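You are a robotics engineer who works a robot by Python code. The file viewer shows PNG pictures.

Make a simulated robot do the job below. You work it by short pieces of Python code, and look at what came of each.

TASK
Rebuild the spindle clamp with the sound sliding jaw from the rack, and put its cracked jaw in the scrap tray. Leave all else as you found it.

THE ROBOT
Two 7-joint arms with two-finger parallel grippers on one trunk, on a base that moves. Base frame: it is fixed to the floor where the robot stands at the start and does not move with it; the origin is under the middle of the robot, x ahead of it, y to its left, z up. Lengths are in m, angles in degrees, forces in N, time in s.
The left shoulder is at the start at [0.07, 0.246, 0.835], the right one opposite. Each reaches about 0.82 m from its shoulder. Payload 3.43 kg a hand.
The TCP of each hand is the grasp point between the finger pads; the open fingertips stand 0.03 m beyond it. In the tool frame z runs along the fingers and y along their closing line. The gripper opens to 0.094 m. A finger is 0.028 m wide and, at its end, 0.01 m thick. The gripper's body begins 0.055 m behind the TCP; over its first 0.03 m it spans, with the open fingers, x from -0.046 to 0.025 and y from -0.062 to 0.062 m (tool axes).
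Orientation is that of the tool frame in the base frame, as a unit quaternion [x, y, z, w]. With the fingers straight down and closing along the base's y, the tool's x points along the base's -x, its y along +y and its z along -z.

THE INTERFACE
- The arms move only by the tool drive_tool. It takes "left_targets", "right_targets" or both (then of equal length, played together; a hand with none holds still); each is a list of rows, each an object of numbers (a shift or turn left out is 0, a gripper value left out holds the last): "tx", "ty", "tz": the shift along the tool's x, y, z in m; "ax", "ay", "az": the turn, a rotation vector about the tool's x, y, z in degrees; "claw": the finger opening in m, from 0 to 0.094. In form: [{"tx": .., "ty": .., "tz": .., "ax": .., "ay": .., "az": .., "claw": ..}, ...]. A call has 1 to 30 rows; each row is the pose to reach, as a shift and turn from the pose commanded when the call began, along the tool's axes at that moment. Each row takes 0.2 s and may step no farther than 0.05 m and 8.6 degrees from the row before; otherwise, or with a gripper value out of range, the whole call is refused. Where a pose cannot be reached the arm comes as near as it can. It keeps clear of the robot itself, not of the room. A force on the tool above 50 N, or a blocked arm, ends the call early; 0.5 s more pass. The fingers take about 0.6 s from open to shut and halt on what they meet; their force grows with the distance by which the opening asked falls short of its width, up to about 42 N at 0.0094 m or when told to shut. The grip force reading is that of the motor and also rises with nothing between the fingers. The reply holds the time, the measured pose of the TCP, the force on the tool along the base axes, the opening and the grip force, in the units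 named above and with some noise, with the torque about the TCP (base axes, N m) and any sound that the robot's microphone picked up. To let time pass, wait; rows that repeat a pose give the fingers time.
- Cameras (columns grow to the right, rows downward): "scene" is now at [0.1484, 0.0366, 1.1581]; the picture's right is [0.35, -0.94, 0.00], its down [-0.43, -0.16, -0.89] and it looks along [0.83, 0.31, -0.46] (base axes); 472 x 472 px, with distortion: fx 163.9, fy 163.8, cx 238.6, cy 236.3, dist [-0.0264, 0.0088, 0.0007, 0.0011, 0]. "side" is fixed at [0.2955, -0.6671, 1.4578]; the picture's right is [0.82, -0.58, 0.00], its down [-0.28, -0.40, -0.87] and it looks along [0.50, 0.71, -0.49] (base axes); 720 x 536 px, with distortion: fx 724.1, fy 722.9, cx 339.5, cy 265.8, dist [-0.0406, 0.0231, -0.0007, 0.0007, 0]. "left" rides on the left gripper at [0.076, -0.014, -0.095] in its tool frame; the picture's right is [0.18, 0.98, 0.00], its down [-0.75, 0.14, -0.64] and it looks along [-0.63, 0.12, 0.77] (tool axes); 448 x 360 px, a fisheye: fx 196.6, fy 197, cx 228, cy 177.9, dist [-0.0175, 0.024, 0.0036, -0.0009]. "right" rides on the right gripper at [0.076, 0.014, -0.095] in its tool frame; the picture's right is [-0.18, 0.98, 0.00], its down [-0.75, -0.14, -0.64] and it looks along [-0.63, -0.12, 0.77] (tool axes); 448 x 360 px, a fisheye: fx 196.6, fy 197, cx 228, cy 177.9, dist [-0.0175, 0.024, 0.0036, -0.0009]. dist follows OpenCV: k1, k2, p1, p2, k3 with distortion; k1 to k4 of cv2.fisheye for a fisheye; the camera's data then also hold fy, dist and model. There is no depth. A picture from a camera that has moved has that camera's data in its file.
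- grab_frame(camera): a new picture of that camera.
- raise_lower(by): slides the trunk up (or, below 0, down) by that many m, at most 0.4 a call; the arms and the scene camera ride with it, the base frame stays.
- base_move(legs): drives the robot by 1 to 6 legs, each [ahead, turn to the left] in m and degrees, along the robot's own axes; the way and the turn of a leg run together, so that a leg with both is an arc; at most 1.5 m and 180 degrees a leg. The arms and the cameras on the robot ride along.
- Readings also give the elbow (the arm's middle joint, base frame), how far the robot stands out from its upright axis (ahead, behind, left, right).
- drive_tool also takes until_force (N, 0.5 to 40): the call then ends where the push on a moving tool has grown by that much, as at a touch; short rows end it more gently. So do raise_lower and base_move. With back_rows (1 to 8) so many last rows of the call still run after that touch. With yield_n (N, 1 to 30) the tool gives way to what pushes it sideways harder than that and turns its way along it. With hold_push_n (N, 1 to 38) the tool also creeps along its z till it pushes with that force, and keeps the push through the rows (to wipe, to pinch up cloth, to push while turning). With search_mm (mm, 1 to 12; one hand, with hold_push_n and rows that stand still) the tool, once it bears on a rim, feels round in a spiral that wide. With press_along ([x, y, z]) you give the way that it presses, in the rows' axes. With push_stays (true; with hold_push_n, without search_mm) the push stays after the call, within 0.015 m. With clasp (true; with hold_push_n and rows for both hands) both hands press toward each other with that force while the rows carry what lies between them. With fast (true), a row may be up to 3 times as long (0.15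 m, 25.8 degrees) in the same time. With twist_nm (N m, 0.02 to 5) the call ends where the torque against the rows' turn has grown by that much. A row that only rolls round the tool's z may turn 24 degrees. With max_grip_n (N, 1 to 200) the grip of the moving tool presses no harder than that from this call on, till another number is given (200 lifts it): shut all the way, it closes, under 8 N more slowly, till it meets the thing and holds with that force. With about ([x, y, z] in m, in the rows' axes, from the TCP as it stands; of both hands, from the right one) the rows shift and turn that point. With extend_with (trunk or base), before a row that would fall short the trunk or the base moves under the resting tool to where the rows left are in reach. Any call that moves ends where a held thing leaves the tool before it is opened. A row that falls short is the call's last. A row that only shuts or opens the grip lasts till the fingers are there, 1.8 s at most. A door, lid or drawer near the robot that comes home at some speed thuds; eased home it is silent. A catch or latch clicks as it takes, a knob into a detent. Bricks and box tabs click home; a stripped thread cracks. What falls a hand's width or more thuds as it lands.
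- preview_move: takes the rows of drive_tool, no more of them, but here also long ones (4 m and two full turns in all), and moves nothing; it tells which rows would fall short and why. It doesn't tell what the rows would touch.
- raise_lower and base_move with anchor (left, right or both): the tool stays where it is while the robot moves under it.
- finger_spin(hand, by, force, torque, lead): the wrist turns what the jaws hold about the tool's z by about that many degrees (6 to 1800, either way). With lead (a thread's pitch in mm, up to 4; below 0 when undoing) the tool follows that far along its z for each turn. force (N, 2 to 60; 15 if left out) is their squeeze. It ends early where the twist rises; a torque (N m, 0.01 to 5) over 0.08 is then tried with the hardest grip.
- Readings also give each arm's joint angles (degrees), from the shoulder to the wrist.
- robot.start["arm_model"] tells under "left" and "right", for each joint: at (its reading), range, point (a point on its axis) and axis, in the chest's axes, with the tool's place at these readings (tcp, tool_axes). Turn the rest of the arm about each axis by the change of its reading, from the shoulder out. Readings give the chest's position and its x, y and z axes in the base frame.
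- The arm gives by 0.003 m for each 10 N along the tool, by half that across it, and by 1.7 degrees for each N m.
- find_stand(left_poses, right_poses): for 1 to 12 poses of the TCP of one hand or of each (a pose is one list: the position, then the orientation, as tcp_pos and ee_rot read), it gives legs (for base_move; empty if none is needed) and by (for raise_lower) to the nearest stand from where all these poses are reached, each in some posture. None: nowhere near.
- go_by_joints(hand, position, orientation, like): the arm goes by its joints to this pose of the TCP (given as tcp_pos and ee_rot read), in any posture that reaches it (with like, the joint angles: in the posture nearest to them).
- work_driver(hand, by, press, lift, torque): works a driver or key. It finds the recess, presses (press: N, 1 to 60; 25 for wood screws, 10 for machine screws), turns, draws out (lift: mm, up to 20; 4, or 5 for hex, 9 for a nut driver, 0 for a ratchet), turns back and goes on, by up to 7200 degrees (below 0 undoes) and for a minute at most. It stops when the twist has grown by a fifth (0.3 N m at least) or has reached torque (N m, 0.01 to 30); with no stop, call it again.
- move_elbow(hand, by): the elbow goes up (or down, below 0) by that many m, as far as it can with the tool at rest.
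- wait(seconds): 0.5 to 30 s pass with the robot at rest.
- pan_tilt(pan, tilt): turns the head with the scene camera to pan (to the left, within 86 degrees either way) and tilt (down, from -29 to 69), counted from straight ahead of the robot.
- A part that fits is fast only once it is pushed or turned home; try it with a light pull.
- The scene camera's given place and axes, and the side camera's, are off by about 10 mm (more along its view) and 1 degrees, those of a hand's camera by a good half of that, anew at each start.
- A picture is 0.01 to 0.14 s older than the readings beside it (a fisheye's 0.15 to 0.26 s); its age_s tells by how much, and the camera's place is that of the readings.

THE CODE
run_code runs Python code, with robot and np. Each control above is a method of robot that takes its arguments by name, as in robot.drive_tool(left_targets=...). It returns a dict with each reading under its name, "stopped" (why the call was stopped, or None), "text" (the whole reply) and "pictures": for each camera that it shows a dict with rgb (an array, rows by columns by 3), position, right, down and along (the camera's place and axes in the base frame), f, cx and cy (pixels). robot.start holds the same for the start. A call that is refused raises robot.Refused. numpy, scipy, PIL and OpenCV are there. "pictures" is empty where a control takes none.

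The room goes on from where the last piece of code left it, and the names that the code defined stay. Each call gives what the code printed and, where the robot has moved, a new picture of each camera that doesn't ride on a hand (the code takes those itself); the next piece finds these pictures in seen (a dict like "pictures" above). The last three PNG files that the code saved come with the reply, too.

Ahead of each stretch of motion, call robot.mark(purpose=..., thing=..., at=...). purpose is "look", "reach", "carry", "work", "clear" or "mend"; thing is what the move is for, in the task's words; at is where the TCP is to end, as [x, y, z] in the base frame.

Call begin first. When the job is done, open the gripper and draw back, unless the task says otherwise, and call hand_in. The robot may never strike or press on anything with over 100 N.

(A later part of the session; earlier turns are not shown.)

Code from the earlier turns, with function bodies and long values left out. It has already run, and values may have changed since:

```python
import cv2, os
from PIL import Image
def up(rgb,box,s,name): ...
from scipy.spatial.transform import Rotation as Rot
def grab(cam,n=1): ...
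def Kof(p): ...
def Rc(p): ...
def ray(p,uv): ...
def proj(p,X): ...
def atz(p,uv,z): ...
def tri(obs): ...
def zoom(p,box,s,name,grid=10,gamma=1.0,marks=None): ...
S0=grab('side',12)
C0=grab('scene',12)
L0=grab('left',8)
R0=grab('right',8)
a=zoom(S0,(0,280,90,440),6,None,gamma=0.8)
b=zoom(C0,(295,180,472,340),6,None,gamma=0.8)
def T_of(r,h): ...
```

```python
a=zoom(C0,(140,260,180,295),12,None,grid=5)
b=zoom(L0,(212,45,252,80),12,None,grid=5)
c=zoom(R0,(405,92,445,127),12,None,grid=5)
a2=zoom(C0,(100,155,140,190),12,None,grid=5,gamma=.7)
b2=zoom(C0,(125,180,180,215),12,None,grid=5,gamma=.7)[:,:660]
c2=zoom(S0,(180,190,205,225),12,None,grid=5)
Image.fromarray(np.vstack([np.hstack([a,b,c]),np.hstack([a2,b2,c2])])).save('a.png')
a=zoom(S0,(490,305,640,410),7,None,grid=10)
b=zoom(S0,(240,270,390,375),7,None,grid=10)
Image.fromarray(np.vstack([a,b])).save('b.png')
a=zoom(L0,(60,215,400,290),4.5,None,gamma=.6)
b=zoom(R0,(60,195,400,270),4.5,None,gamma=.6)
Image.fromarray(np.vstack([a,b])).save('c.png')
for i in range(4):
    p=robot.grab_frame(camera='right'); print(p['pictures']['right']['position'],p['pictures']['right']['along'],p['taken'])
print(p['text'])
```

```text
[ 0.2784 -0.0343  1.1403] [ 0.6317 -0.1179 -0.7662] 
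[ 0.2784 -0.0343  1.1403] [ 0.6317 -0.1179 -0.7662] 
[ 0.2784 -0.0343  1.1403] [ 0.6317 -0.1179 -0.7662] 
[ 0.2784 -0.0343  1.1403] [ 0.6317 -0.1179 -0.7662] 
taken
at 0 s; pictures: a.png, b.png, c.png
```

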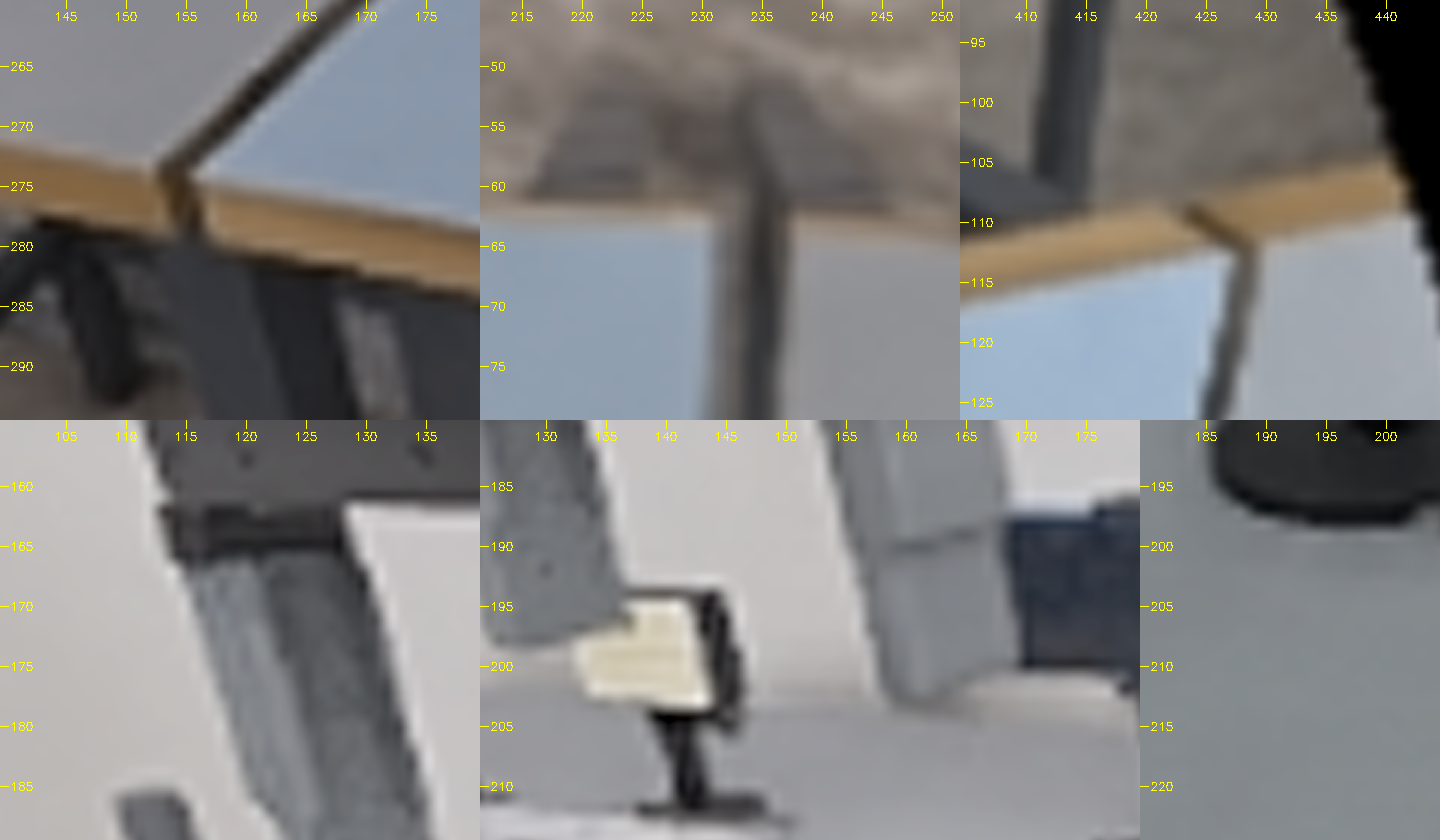

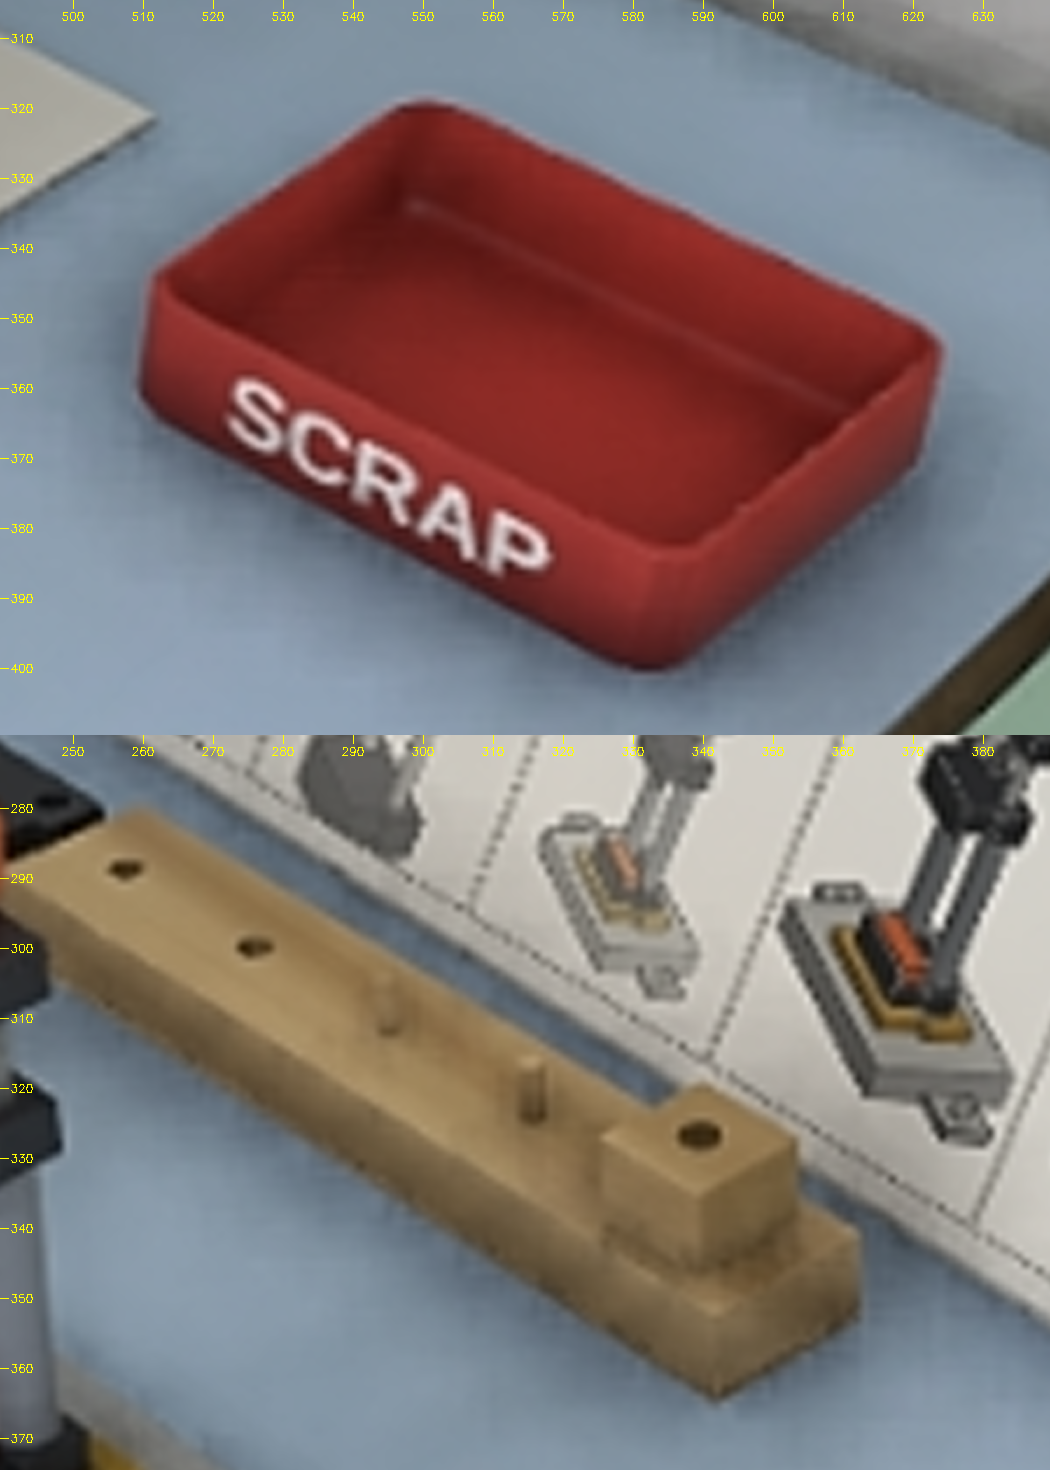

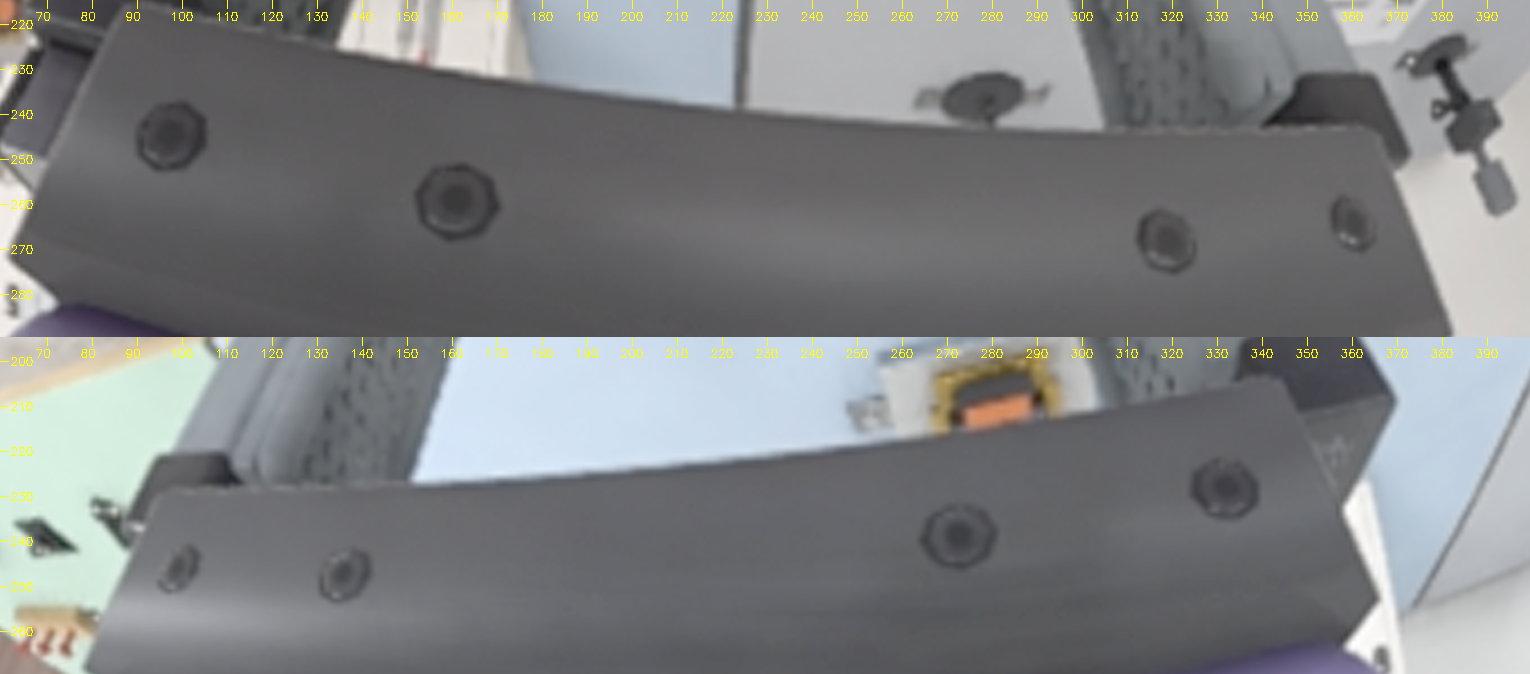

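```python
from scipy.optimize import least_squares
def nominal_mount(h):
    s=1 if h=='right' else -1
    pos=np.array([0.076,0.014*s,-0.095])
    al=np.array([-0.6316,-0.1179*s,0.7663]); rt=np.array([-0.1832*s,0.9831,0]); dn=np.cross(al,rt)
    M=np.array([rt,dn,al]).T; u,_,vt=np.linalg.svd(M); return pos,u@vt
def tool_from_pic(p,h):
    pos,M=nominal_mount(h); Rt=Rc(p)@M.T
    return np.array(p['position'])-Rt@pos,Rt
for h,p in(('left',L0),('right',R0)):
    t,Rt=tool_from_pic(p,h); print(h,t.round(4),Rot.from_matrix(Rt).as_quat().round(4),robot.start[h+'_tcp_pos'],robot.start[h+'_ee_rot'])
def corr(p,c):
    q=dict(p); R=Rc(p); q['position']=np.array(p['position'])+R@c[:3]; R2=R@Rot.from_rotvec(c[3:]).as_matrix()
    q['right'],q['down'],q['along']=R2.T; return q
def toolview(h):
    pos,M=nominal_mount(h); q=dict(R0); q['position']=pos; q['right'],q['down'],q['along']=M.T; return q
V={'S0':('side',S0),'C0':('scene',C0),'L0':('left',L0),'R0':('right',R0)}
OBS=[('knobtop','S0',228.7,282.3),('knobtop','C0',299.8,217),('knobtop','L0',28.3,187),
('pFL','S0',190.8,369.7),('pFL','C0',275.8,264.3),('pFL','L0',74,131.3),('pFL','R0',297.2,191),
('pFR','S0',234.8,404.3),('pFR','L0',47.5,133.8),('pFR','R0',255.3,201.3),
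('pBL','C0',277,252.8),('pBL','L0',83.3,158),
('boltL','S0',210,355.8),('boltL','C0',272.3,258.3),('boltL','L0',84.7,144.8),
('boltR','S0',266.5,397.3),('boltR','R0',252.7,212),
('hole1','S0',257.3,288.6),('hole1','C0',255.3,232.9),
('blockhole','S0',339.4,326.6),('blockhole','L0',68,197.3),
('shTL','S0',306,93),('shTL','C0',240,164.5),('shTR','S0',514,162.5),('shTR','C0',340,167),
('shBL','S0',243,260.5),('shBL','C0',231,229),('shBL','L0',173.5,209.8),
('shBR','S0',424.5,375),('shBR','L0',55.8,195.3),
('tab','C0',156,274.3),('tab','L0',230.7,63.5),('tab','R0',427.3,112.5),
('scrapS','S0',526.3,363.8),('scrapS','C0',348.5,229.5),('scrapP','S0',565,383),('scrapP','C0',363,230.5),
('jawh1','S0',235.9,272.1),('jawh1','L0',148.5,200.7)]
# points fixed on the gripper: name, view or hand camera, hand
TOBS=[('f-n','right',None,156.5,145.0,.094),('f-f','right',None,167.5,171.7,.094),('f+n','right',None,287.0,122.5,.094),('f+f','right',None,287.0,154,.094),
('f-n','left',None,160.0,120.3,.094),('f-f','left',None,160.2,153,.094),('f+n','left',None,299.5,144.3,.094),('f+f','left',None,286.7,173.5,.094),
('b1','left',None,97.5,244.8,0),('b2','left',None,161,259.3,0),('b3','left',None,318.7,268,0),('b4','left',None,360.2,264,0),
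('b1','right',None,99.3,246,0),('b2','right',None,136.2,247.3,0),('b3','right',None,272.7,238.7,0),('b4','right',None,331.8,228.2,0),
('b4','right','C0',351,207,0),('b3','right','C0',373.2,209.2,0),('b2','right','C0',434.5,215.2,0),('b1','right','C0',464,217.8,0),
('f-f','right','C0',400.7,281,.094),('f-n','right','C0',412.5,297,.094),('f+n','right','C0',318.3,276,.094),
('f+f','left','C0',137.5,196.7,.094),('b4','left','C0',120,157.7,0),('b3','left','C0',135,157.3,0)]
TOOL={'C0':{h:T_of(robot.start,h) for h in('left','right')}}; TOOL['S0']=TOOL['C0']
CAMS=['side','scene','left','right']
def toolpt(n,g,w):
    if n[0]=='f': return np.array([g[1]*(1 if n[2]=='n' else -1),(w/2+g[0])*(1 if n[1]=='+' else -1),g[2]])
    return np.array([g[3],{'1':-g[5],'2':-g[6],'3':g[6],'4':g[5]}[n[1]],g[4]])
G0=np.array([0.001,0.013,0.03,0.025,-0.063,0.05,0.03]); GS=np.array([.002,.001,.001,.004,.01,.02,.02])
def BA(verbose=True,vs=(0.0007,0.1)):
    names=sorted({o[0] for o in OBS}); vn=[k for k in V if V[k][0]!='side']
    X0=[tri([(V[o[1]][1],o[2:4]) for o in OBS if o[0]==n])[0] for n in names]
    x0=np.concatenate([np.zeros(24),G0,np.zeros(6*len(vn)),np.ravel(X0)])
    def unpack(x):
        c={k:x[6*i:6*i+6] for i,k in enumerate(CAMS)}; g=x[24:31]
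        dv={k:x[31+6*i:37+6*i] for i,k in enumerate(vn)}
        X=dict(zip(names,x[31+6*len(vn):].reshape(-1,3)))
        vv={k:corr(V[k][1],c[V[k][0]]+dv.get(k,0)) for k in V}
        return c,g,dv,X,vv
    def res(x,det=False):
        c,g,dv,X,vv=unpack(x); r=[]
        for k in V:
            oo=[o for o in OBS if o[1]==k]
            if oo:
                e=proj(vv[k],[X[o[0]] for o in oo])-np.array([o[2:4] for o in oo]); r.append(e.ravel()/0.5)
                if det:
                    for o,ee in zip(oo,e):
                        if np.linalg.norm(ee)>1: print('  ',o,ee.round(1))
        tv={h:corr(toolview(h),c[h]) for h in('left','right')}
        for n,h,v,u,w,op in TOBS:
            pt=toolpt(n,g,op)
            if v is None: e=proj(tv[h],pt)[0]-(u,w); s=0.7
            else: t,R=TOOL[v][h]; e=proj(vv[v],t+R.apply(pt))[0]-(u,w); s=1.2
            r.append(e/s)
            if det and np.linalg.norm(e)>1.3: print('  ',n,h,v,e.round(1))
        for k in CAMS:
            s=np.array([.008,.008,.012]+[np.radians(.8)]*3)*(1 if k in('side','scene') else .55); r.append(c[k]/s)
        r.append((g-G0)/GS)
        for k in vn: r.append(dv[k]/np.array([vs[0]]*3+[np.radians(vs[1])]*3))
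        return np.concatenate(r)
    s=least_squares(res,x0,loss='soft_l1',f_scale=2,x_scale=0.01)
    c,g,dv,X,vv=unpack(s.x)
    if verbose:
        res(s.x,True); print('cost',s.cost)
        for k in CAMS: print(k,(c[k][:3]*1000).round(1),np.degrees(c[k][3:]).round(2))
        print('g',(g*1000).round(1))
        for n in names: print(n,X[n].round(4))
    return c,g,X,vv
CC,G,XX,VV=BA()
```

```text
left [0.4434 0.3818 1.0832] [-3.e-04  1.e+00 -1.e-04 -0.e+00] [0.4458, 0.385, 1.0851] [0.001, 1.0, 0.0, -0.001]
right [ 0.3544 -0.0483  1.0453] [-3.e-04  1.e+00 -4.e-04  0.e+00] [0.3557, -0.0486, 1.0445] [-0.002, 1.0, 0.0, 0.0]
   ('pFL', 'C0', 275.8, 264.3) [1.2 0.3]
   ('pFL', 'R0', 297.2, 191) [ 2.3 -0.7]
   b4 left C0 [-4.6 -1.4]
   b3 left C0 [-13.6  -0.9]
cost 52.74971666719422
side [-5.6  6.1 -3.7] [-0.15 -0.09  0.24]
scene [-5.6  1.2  3. ] [ 0.77  0.54 -0.41]
left [-1.3 -1.   8.3] [-0.43  0.27 -0.33]
right [ 4.5  3.  -1.3] [ 0.63  0.23 -0.41]
g [  2.7  13.5  29.9  24.3 -67.3  41.   22.5]
blockhole [ 0.7558 -0.0013  0.8942]
boltL [0.6016 0.0884 0.8571]
boltR [ 0.6204 -0.0326  0.8569]
hole1 [0.7294 0.18   0.8745]
jawh1 [0.7269 0.2448 0.8738]
knobtop [0.6115 0.0278 1.001 ]
pBL [0.6349 0.0784 0.8622]
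pFL [0.5652 0.0691 0.8622]
pFR [ 0.5797 -0.0251  0.861 ]
scrapP [ 0.9327 -0.2452  0.8728]
scrapS [ 0.9242 -0.1883  0.8717]
shBL [0.7698 0.3027 0.8547]
shBR [ 0.815  -0.1123  0.855 ]
shTL [0.9133 0.3145 1.1164]
shTR [ 0.9563 -0.0989  1.1178]
tab [0.4085 0.3794 0.8563]
at 0 s; pictures: none, as the robot has not moved
```

```python
TOBS=[o for o in TOBS if not(o[1]=='left' and o[2]=='C0' and o[0][0]=='b')]
CC,G,XX,VV=BA()
S=VV['S0']
K=XX['knobtop']; yaw=np.radians(8.6)
def cl(x,y,z,yaw=yaw,K=K): return np.array([K[0]+x*np.cos(yaw)-y*np.sin(yaw),K[1]+x*np.sin(yaw)+y*np.cos(yaw),z])
def fit(x):
    bx,by,bt,bb,fx,fy,jt,jb,rx,ry,lip,rod,kr=x
    pts=[(cl(-bx,by,bt),(213.6,288.5)),(cl(-bx,by,bb),(214.3,296.5)),(cl(-bx,-by,bb),(236.8,310.8)),(cl(bx,-by,bt),(245.8,298.7)),(cl(bx,-by,bb),(246.5,306.3)),
    (cl(-fx,fy,jt),(207.7,318.8)),(cl(-fx,-fy,jt),(225.3,330.8)),(cl(-fx,-fy,lip),(226.3,340.3)),(cl(-rx,-ry,jt),(237.5,326.7)),(cl(-rx,-ry,jb),(238.3,333.7)),(cl(rx,-ry,jt),(247.3,321.5)),(cl(rx,-ry,jb),(248.3,328.8)),(cl(-rx,ry,jt),(216,312)),(cl(0,-rod,jt),(238.5,321.5)),(cl(0,rod,jt),(224.5,312)),(cl(0,0,K[2])+kr*np.array(S['right']),(239.8,282.3))]
    return np.concatenate([proj(S,a)[0]-b for a,b in pts])
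s=least_squares(fit,[.007,.022,.985,.975,.025,.018,.955,.945,.007,.022,.94,.014,.013])
print(dict(zip('bx,by,bt,bb,fx,fy,jt,jb,rx,ry,lip,rod,kr'.split(','),s.x.round(4))),s.fun.round(1))
for n,uv in dict(a=(510,345),b=(549,318),c=(625,353),d=(585,384)).items(): print('tray',n,atz(S,uv,0.884).round(3))
print('tray bottom corner',atz(S,(582,400),0.854).round(3))
for uv in [(50,350),(150,450),(235,532)]: print('edge',atz(S,uv,0.854).round(3))
for uv in [(485,535),(685,348)]: print('right edge',atz(S,uv,0.854).round(3))
for uv in [(235.9,272.1),(247,279)]: print('new jaw holes',atz(S,uv,XX['jawh1'][2]).round(4))
def quat(yawd,tilt=0): return (Rot.from_euler('z',yawd,degrees=True)*Rot.from_euler('y',-tilt,degrees=True)*Rot.from_quat([0,1,0,0])).as_quat()
def pose(p,y,t=0): return [float(a) for a in list(p)+list(quat(y,t))]
r=robot.find_stand(left_poses=[pose((.612,.028,1.02),8.6),pose((.612,.028,1.10),8.6)],right_poses=[pose((.612,.028,.975),8.6),pose((.612,.028,1.06),8.6),pose((.727,.23,.895),8.6),pose((.96,-.22,.89),0,15)])
print(r['text'])
```

```text
('pFL', 'C0', 275.8, 264.3) [1.  0.4]
   ('pFL', 'R0', 297.2, 191) [ 2.  -0.6]
cost 23.565184635110434
side [-5.9  6.6 -2.7] [-0.31  0.12  0.44]
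scene [-1.9  0.7  6.6] [ 0.5   0.46 -0.3 ]
left [-1.1 -1.1 10.2] [-0.41  0.2  -0.32]
right [4.3 2.7 0.9] [ 0.64  0.19 -0.36]
g [  1.9  13.3  29.8  24.4 -66.2  39.9  21.9]
blockhole [ 0.758  -0.0035  0.8909]
boltL [0.6038 0.0867 0.854 ]
boltR [ 0.6224 -0.034   0.8537]
hole1 [0.7325 0.1783 0.8705]
jawh1 [0.7305 0.2434 0.8697]
knobtop [0.6136 0.0259 0.9983]
pBL [0.6372 0.0765 0.8588]
pFL [0.5672 0.0675 0.8593]
pFR [ 0.5814 -0.0266  0.8582]
scrapP [ 0.9359 -0.2469  0.8672]
scrapS [ 0.9274 -0.19    0.8663]
shBL [0.7739 0.3015 0.8501]
shBR [ 0.8167 -0.1148  0.8516]
shTL [0.9184 0.3132 1.1117]
shTR [ 0.9604 -0.1002  1.113 ]
tab [0.4105 0.379  0.8535]
{'bx': np.float64(0.0073), 'by': np.float64(0.0232), 'bt': np.float64(0.9822), 'bb': np.float64(0.9709), 'fx': np.float64(0.0238), 'fy': np.float64(0.0185), 'jt': np.float64(0.9477), 'jb': np.float64(0.9369), 'rx': np.float64(0.0078), 'ry': np.float64(0.0223), 'lip': np.float64(0.9331), 'rod': np.float64(0.0147), 'kr': np.float64(0.0138)} [ 0.   0.2  0.1 -0.1  0.1  0.1  0.1 -0.2  0.  -0.  -0.1 -0.4 -0.1 -0.3
 -0.1  0.   0.1 -0.1  0.   0.1  0.4  0.1 -0.  -0.1  0.3  0.3  0.4  0.1
  0.3  0.3 -0.   0.1]
tray a [ 0.922 -0.164  0.884]
tray b [ 1.014 -0.151  0.884]
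tray c [ 1.03  -0.265  0.884]
tray d [ 0.936 -0.275  0.884]
tray bottom corner [ 0.941 -0.272  0.854]
edge [0.428 0.23  0.854]
edge [ 0.465 -0.036  0.854]
edge [ 0.489 -0.197  0.854]
right edge [ 0.692 -0.349  0.854]
right edge [ 1.147 -0.286  0.854]
new jaw holes [0.7305 0.2435 0.8697]
new jaw holes [0.7344 0.214  0.8697]
legs: [[0.0, 14.0], [0.3092, 0.0], [0.0, 1.0]]
by: 0.2
at 0 s; pictures: scene, side
```

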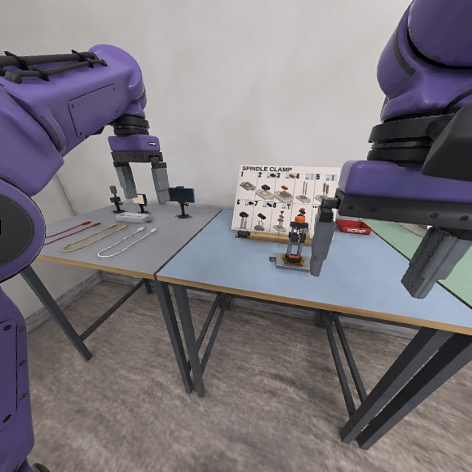

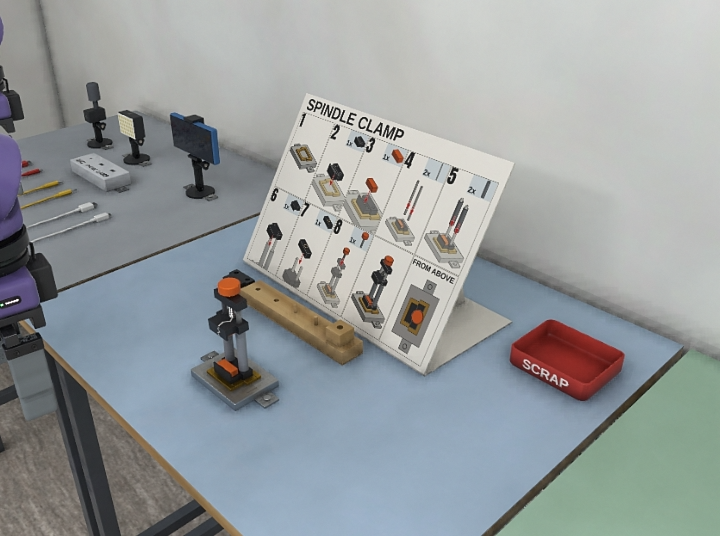

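```python
AM=robot.start['arm_model']
def fk(h,q,full=False):
    m=AM[h]; R=np.eye(3); t=np.zeros(3); pts=[]
    for i in range(7):
        a=np.array(m['axis'][i]); a=a/np.linalg.norm(a); p=np.array(m['point'][i])
        pts.append(R@p+t)
        Ri=Rot.from_rotvec(a*np.radians(q[i]-m['at'][i])).as_matrix()
        t=t+R@(p-Ri@p); R=R@Ri
    o=(R@np.array(m['tcp'])+t, R@np.array(m['tool_axes']).T)
    return o+(pts,) if full else o
def ik(h,pos,q4,stand,q0):
    x,y,hd,rise=stand; Rb=Rot.from_euler('z',hd,degrees=True).as_matrix(); c=np.array([x,y,0.8347+rise])
    pl=Rb.T@(np.array(pos)-c); Rl=Rb.T@Rot.from_quat(q4).as_matrix(); rg=np.array(AM[h]['range'])
    def f(q):
        p,R=fk(h,q); return np.concatenate([(p-pl)*1000,Rot.from_matrix(R.T@Rl).as_rotvec()*300,(q-q0)*0.003])
    s=least_squares(f,np.clip(q0,rg[:,0]+1,rg[:,1]-1),bounds=(rg[:,0],rg[:,1]))
    el=c+Rb@fk(h,s.x,True)[2][3]
    return s.x,np.linalg.norm(s.fun[:6]),el
for stand in [(0.2156,0.038,20,0.2),(0.2156,0.038,20,0.28),(0.247,0.033,15,0.22)]:
    print(stand)
    for h,ps in (('right',[((.60,-.12,1.12),8.6,0),((.613,.026,1.0),8.6,0),((.613,.026,.965),8.6,0),((.60,-.12,.885),8.6,0),((.97,-.21,.89),8.6,15),((.732,.229,.89),8.6,0),((.732,.229,.89),98.6,0),((.732,.229,.89),-81.4,0)]),('left',[((.613,.026,1.10),8.6,0),((.613,.026,1.02),8.6,0),((.613,.026,1.02),-40,0),((.5,.36,1.1),8.6,0)])):
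        q=np.array(AM[h]['at'])
        for p,y,t in ps:
            q,e,el=ik(h,p,quat(y,t),stand,q); print('  ',h,p,y,q.round(0),round(e,1),el.round(2))
for uv in [(259.5,280),(239,288),(254,280.7),(235.8,268.8),(222.5,277.3),(362.5,341.5),(342,352)]: print(uv,atz(S,uv,0.8703).round(4))
```

```text
(0.2156, 0.038, 20, 0.2)
   right (0.6, -0.12, 1.12) 8.6 [ 170.   68.   56.  120.   15. -149.  125.] 0.0 [ 0.49 -0.4   1.16]
   right (0.613, 0.026, 1.0) 8.6 [ 140.   49.   67.  123.  -22. -106.  112.] 0.0 [ 0.57 -0.31  1.19]
   right (0.613, 0.026, 0.965) 8.6 [ 136.   50.   66.  126.  -29. -101.  111.] 0.0 [ 0.58 -0.31  1.18]
   right (0.6, -0.12, 0.885) 8.6 [ 170.   89.   19.  144.  -42. -117.  105.] 8.4 [ 0.49 -0.43  1.04]
   right (0.97, -0.21, 0.89) 8.6 [122.  53.  43.  65. -46. -78.  36.] 0.0 [ 0.6  -0.32  1.12]
   right (0.732, 0.229, 0.89) 8.6 [121.   2.  51.  71. -21. -84.  86.] 0.0 [ 0.6  -0.07  1.17]
   right (0.732, 0.229, 0.89) 98.6 [110.   8.  69.  71. -36. -96.   7.] 0.0 [ 0.63 -0.09  1.12]
   right (0.732, 0.229, 0.89) -81.4 [133. -13.  28.  71.   7. -74. 157.] 0.0 [ 0.55 -0.02  1.21]
   left (0.613, 0.026, 1.1) 8.6 [ 165.  -23.   47.   66.   37. -105.   72.] 0.0 [0.33 0.2  1.28]
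   left (0.613, 0.026, 1.02) 8.6 [162. -23.  48.  78.  27. -88.  66.] 0.0 [0.33 0.2  1.27]
   left (0.613, 0.026, 1.02) -40 [154. -17.  57.  78.  12. -89.  27.] 0.0 [0.36 0.24 1.27]
   left (0.5, 0.36, 1.1) 8.6 [ 170.   43.   43.  112.   -1. -113.   71.] 0.0 [0.19 0.49 1.25]
(0.2156, 0.038, 20, 0.28)
   right (0.6, -0.12, 1.12) 8.6 [ 170.   77.   48.  132.   -3. -136.  117.] 0.0 [ 0.49 -0.42  1.2 ]
   right (0.613, 0.026, 1.0) 8.6 [135.  48.  59. 129. -37. -92. 108.] 0.0 [ 0.58 -0.3   1.25]
   right (0.613, 0.026, 0.965) 8.6 [131.  48.  57. 130. -44. -87. 108.] 0.0 [ 0.59 -0.3   1.24]
   right (0.6, -0.12, 0.885) 8.6 [166.  86.   4. 144. -65. -97.  96.] 8.4 [ 0.5  -0.43  1.13]
   right (0.97, -0.21, 0.89) 8.6 [115.  52.  39.  65. -48. -65.  32.] 0.0 [ 0.61 -0.31  1.17]
   right (0.732, 0.229, 0.89) 8.6 [115.  -1.  47.  71. -27. -74.  83.] 0.0 [ 0.61 -0.05  1.22]
   right (0.732, 0.229, 0.89) 98.6 [105.   6.  62.  71. -42. -85.   3.] 0.0 [ 0.63 -0.08  1.18]
   right (0.732, 0.229, 0.89) -81.4 [126. -16.  23.  71.   5. -63. 153.] 0.0 [ 0.56 -0.    1.25]
   left (0.613, 0.026, 1.1) 8.6 [162. -23.  48.  78.  27. -88.  66.] 0.0 [0.33 0.2  1.35]
   left (0.613, 0.026, 1.02) 8.6 [154. -23.  51.  84.  13. -74.  66.] 0.0 [0.36 0.21 1.34]
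   left (0.613, 0.026, 1.02) -40 [145. -17.  58.  84.  -2. -77.  29.] 0.0 [0.39 0.25 1.33]
   left (0.5, 0.36, 1.1) 8.6 [170.  43.  34. 122. -13. -95.  63.] 0.0 [0.19 0.49 1.33]
(0.247, 0.033, 15, 0.22)
   right (0.6, -0.12, 1.12) 8.6 [ 170.   63.   55.  125.    7. -133.  113.] 0.0 [ 0.48 -0.42  1.2 ]
   right (0.613, 0.026, 1.0) 8.6 [143.  39.  64. 125. -23. -94. 107.] 0.0 [ 0.57 -0.3   1.24]
   right (0.613, 0.026, 0.965) 8.6 [139.  39.  62. 127. -30. -89. 107.] 0.0 [ 0.58 -0.3   1.23]
   right (0.6, -0.12, 0.885) 8.6 [152.  72.  32. 144. -48. -95.  97.] 17.2 [ 0.52 -0.43  1.14]
   right (0.97, -0.21, 0.89) 8.6 [118.  50.  47.  71. -50. -75.  40.] 0.0 [ 0.61 -0.34  1.13]
   right (0.732, 0.229, 0.89) 8.6 [118.  -5.  56.  70. -25. -84.  89.] 0.0 [ 0.62 -0.07  1.17]
   right (0.732, 0.229, 0.89) 98.6 [106.   1.  72.  70. -39. -96.  10.] 0.0 [ 0.64 -0.09  1.13]
   right (0.732, 0.229, 0.89) -81.4 [131. -18.  33.  70.   4. -72. 159.] 0.0 [ 0.56 -0.03  1.21]
   left (0.613, 0.026, 1.1) 8.6 [170. -14.  49.  84.  30. -95.  72.] 0.0 [0.34 0.22 1.32]
   left (0.613, 0.026, 1.02) 8.6 [168. -17.  48.  93.  25. -79.  65.] 0.0 [0.35 0.21 1.32]
   left (0.613, 0.026, 1.02) -40 [159. -10.  56.  93.   9. -80.  28.] 0.0 [0.38 0.25 1.31]
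   left (0.5, 0.36, 1.1) 8.6 [ 170.   63.   49.  123.   -1. -128.   92.] 0.0 [0.23 0.54 1.2 ]
(259.5, 280) [0.7483 0.1988 0.8703]
(239, 288) [0.7106 0.1966 0.8703]
(254, 280.7) [0.7402 0.2021 0.8703]
(235.8, 268.8) [0.735  0.2519 0.8703]
(222.5, 277.3) [0.705  0.2405 0.8703]
(362.5, 341.5) [ 0.7799 -0.027   0.8703]
(342, 352) [ 0.7432 -0.03    0.8703]
at 0 s; pictures: none, as the robot has not moved
```

```python
def brief(r,hs=('left','right')):
    print('t',r['t'],'stopped:',r['stopped'])
    for h in hs:
        e=(Rot.from_quat(r[h+'_ee_rot'])*Rot.from_quat([0,1,0,0]).inv()).as_euler('ZYX',degrees=True)
        print(' ',h,r[h+'_tcp_pos'],'ypr',e.round(2),'F',r[h+'_wrist_force'],'M',r[h+'_moment'],'w',r[h+'_grip_width'],'g',r[h+'_grasp_force'],'q',r[h+'_joint angles'])
    ex=[l for l in r['text'].split('\n') if not any(l.startswith(k) for k in('t:','left_','right_','trunk','robot x','stands','chest','head'))]
    if ex: print('  >>',ex)
robot.mark(purpose='reach',thing='spindle clamp',at=[0.576,0.09,1.245])
r=robot.raise_lower(by=0.2); brief(r)
r=robot.base_move(legs=[[0.225,17]]); brief(r)
r=robot.pan_tilt(pan=-22,tilt=48); print(r['text'])
last=r
C1=grab('scene',8); L1=grab('left',8); R1=grab('right',8); S1=grab('side',8)
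for h,p in(('left',L1),('right',R1)):
    t,Rt=tool_from_pic(p,h); print(h,t.round(4),Rot.from_matrix(Rt).as_quat().round(4))
Image.fromarray(np.hstack([L1['rgb'],R1['rgb']])).resize((1792,720),Image.BICUBIC).save('a.png')
```

```text
t 3.1 stopped: None
  left [0.4455, 0.3826, 1.2846] ypr [-0.11  0.11 -0.  ] F [0.1, 0.1, -0.1] M [0.02, 0.0, -0.01] w 0.0941 g 0.1 q [164.7, 6.1, -18.0, 48.0, 65.4, -155.4, 47.0]
  right [0.3546, -0.0474, 1.2449] ypr [0.23 0.   0.  ] F [-0.3, 0.3, 0.6] M [0.01, 0.01, -0.02] w 0.0942 g 0.1 q [169.5, 10.8, 53.3, 75.8, 34.5, -134.4, 98.2]
t 5.5 stopped: None
  left [0.5425, 0.5251, 1.2856] ypr [16.55  0.    0.  ] F [0.1, -0.4, 0.5] M [0.01, 0.01, -0.02] w 0.0941 g 0.1 q [164.8, 6.1, -18.0, 48.1, 65.4, -155.3, 47.0]
  right [0.5783, 0.0877, 1.2455] ypr [16.68 -0.13  0.1 ] F [-0.7, -0.1, 0.0] M [-0.02, -0.02, -0.03] w 0.0942 g 0.0 q [169.5, 10.7, 53.3, 75.6, 34.7, -134.6, 98.2]
t: 7.0
left_tcp_pos: [0.5419, 0.5256, 1.2859]
left_ee_rot: [-0.144, 0.99, 0.0, -0.001]
left_wrist_force: [-0.7, 0.2, -0.5]
left_moment: [-0.01, 0.01, 0.02]
left_grip_width: 0.0941
left_grasp_force: 0.1
left_joint angles: [164.8, 6.1, -18.0, 48.1, 65.4, -155.4, 47.0]
left_elbow: [0.3099, 0.3538, 1.3025]
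right_tcp_pos: [0.5792, 0.0884, 1.2444]
right_ee_rot: [-0.145, 0.989, 0.001, 0.0]
right_wrist_force: [0.2, -0.6, 0.2]
right_moment: [0.02, 0.01, -0.02]
right_grip_width: 0.0942
right_grasp_force: 0.0
right_joint angles: [169.5, 10.7, 53.3, 75.6, 34.7, -134.6, 98.2]
right_elbow: [0.4365, -0.1919, 1.3164]
trunk travel left (down, up): [-0.614, 0.226]
robot x, y, heading: [0.2247, 0.0357, 16.6]
stands out: [0.505, 0.272, 0.444, 0.355]
chest position: [0.2261, 0.0322, 1.0348]
chest axes: [[0.9584, 0.2854, -0.0001], [-0.2854, 0.9584, -0.0001], [0.0001, 0.0001, 1.0]]
head pan, tilt: [-22.0, 47.9]
left [0.5422 0.5247 1.2825] [-1.445e-01  9.895e-01  6.000e-04 -1.000e-04]
right [0.5779 0.0885 1.2451] [-1.443e-01  9.895e-01  6.000e-04  1.000e-04]
at 7 s; pictures: scene, side, a.png
```

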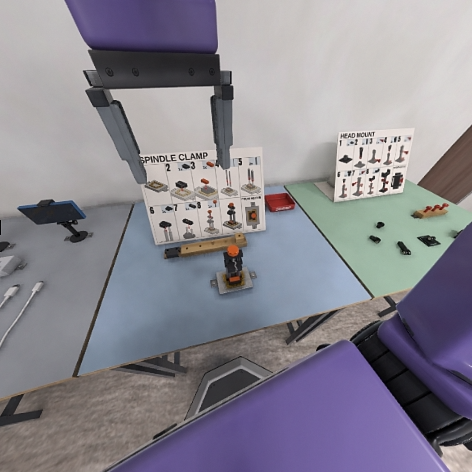

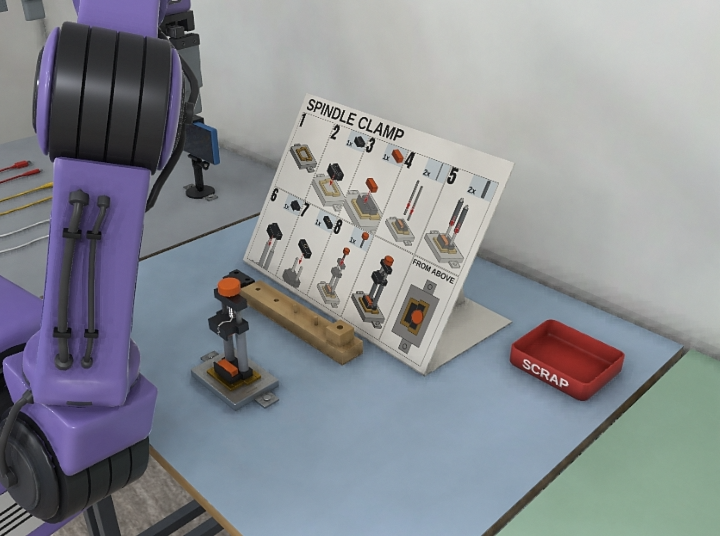

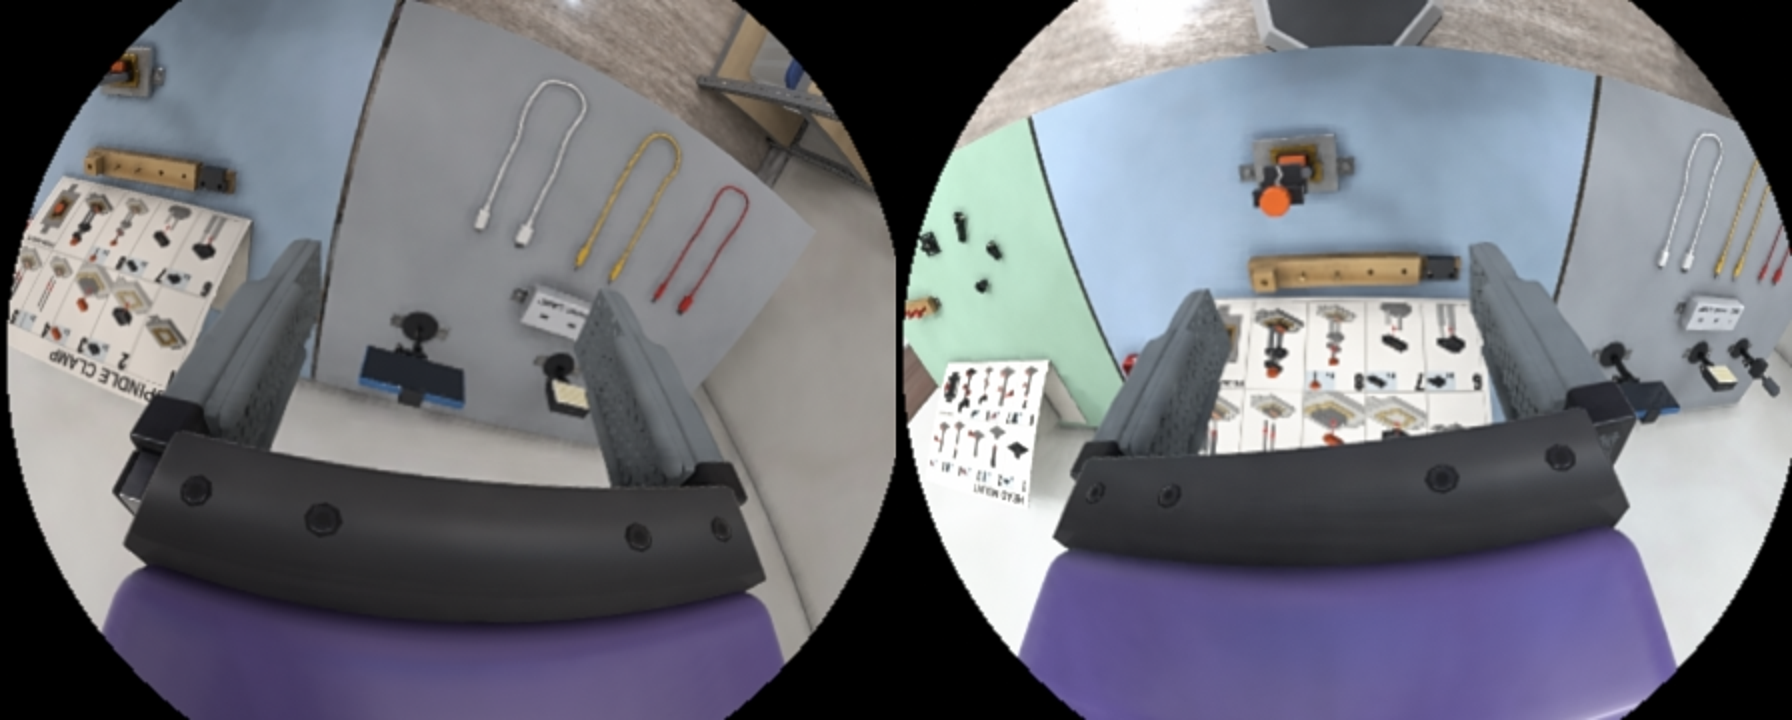

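```python
zoom(R1,(165,55,295,155),11,'a.png',gamma=0.7,grid=5)
a=zoom(L1,(35,15,135,115),9,None,gamma=0.7,grid=5)
b=zoom(R1,(250,118,295,148),20,None,gamma=0.5,grid=5)
b=np.vstack([b,zoom(L1,(92,78,137,93),20,None,gamma=0.5,grid=5)])
Image.fromarray(np.hstack([a,b])).save('b.png')
zoom(C1,(145,190,300,305),9,'c.png',gamma=0.8,grid=5)
```

```text
at 7 s; pictures: a.png, b.png, c.png
```

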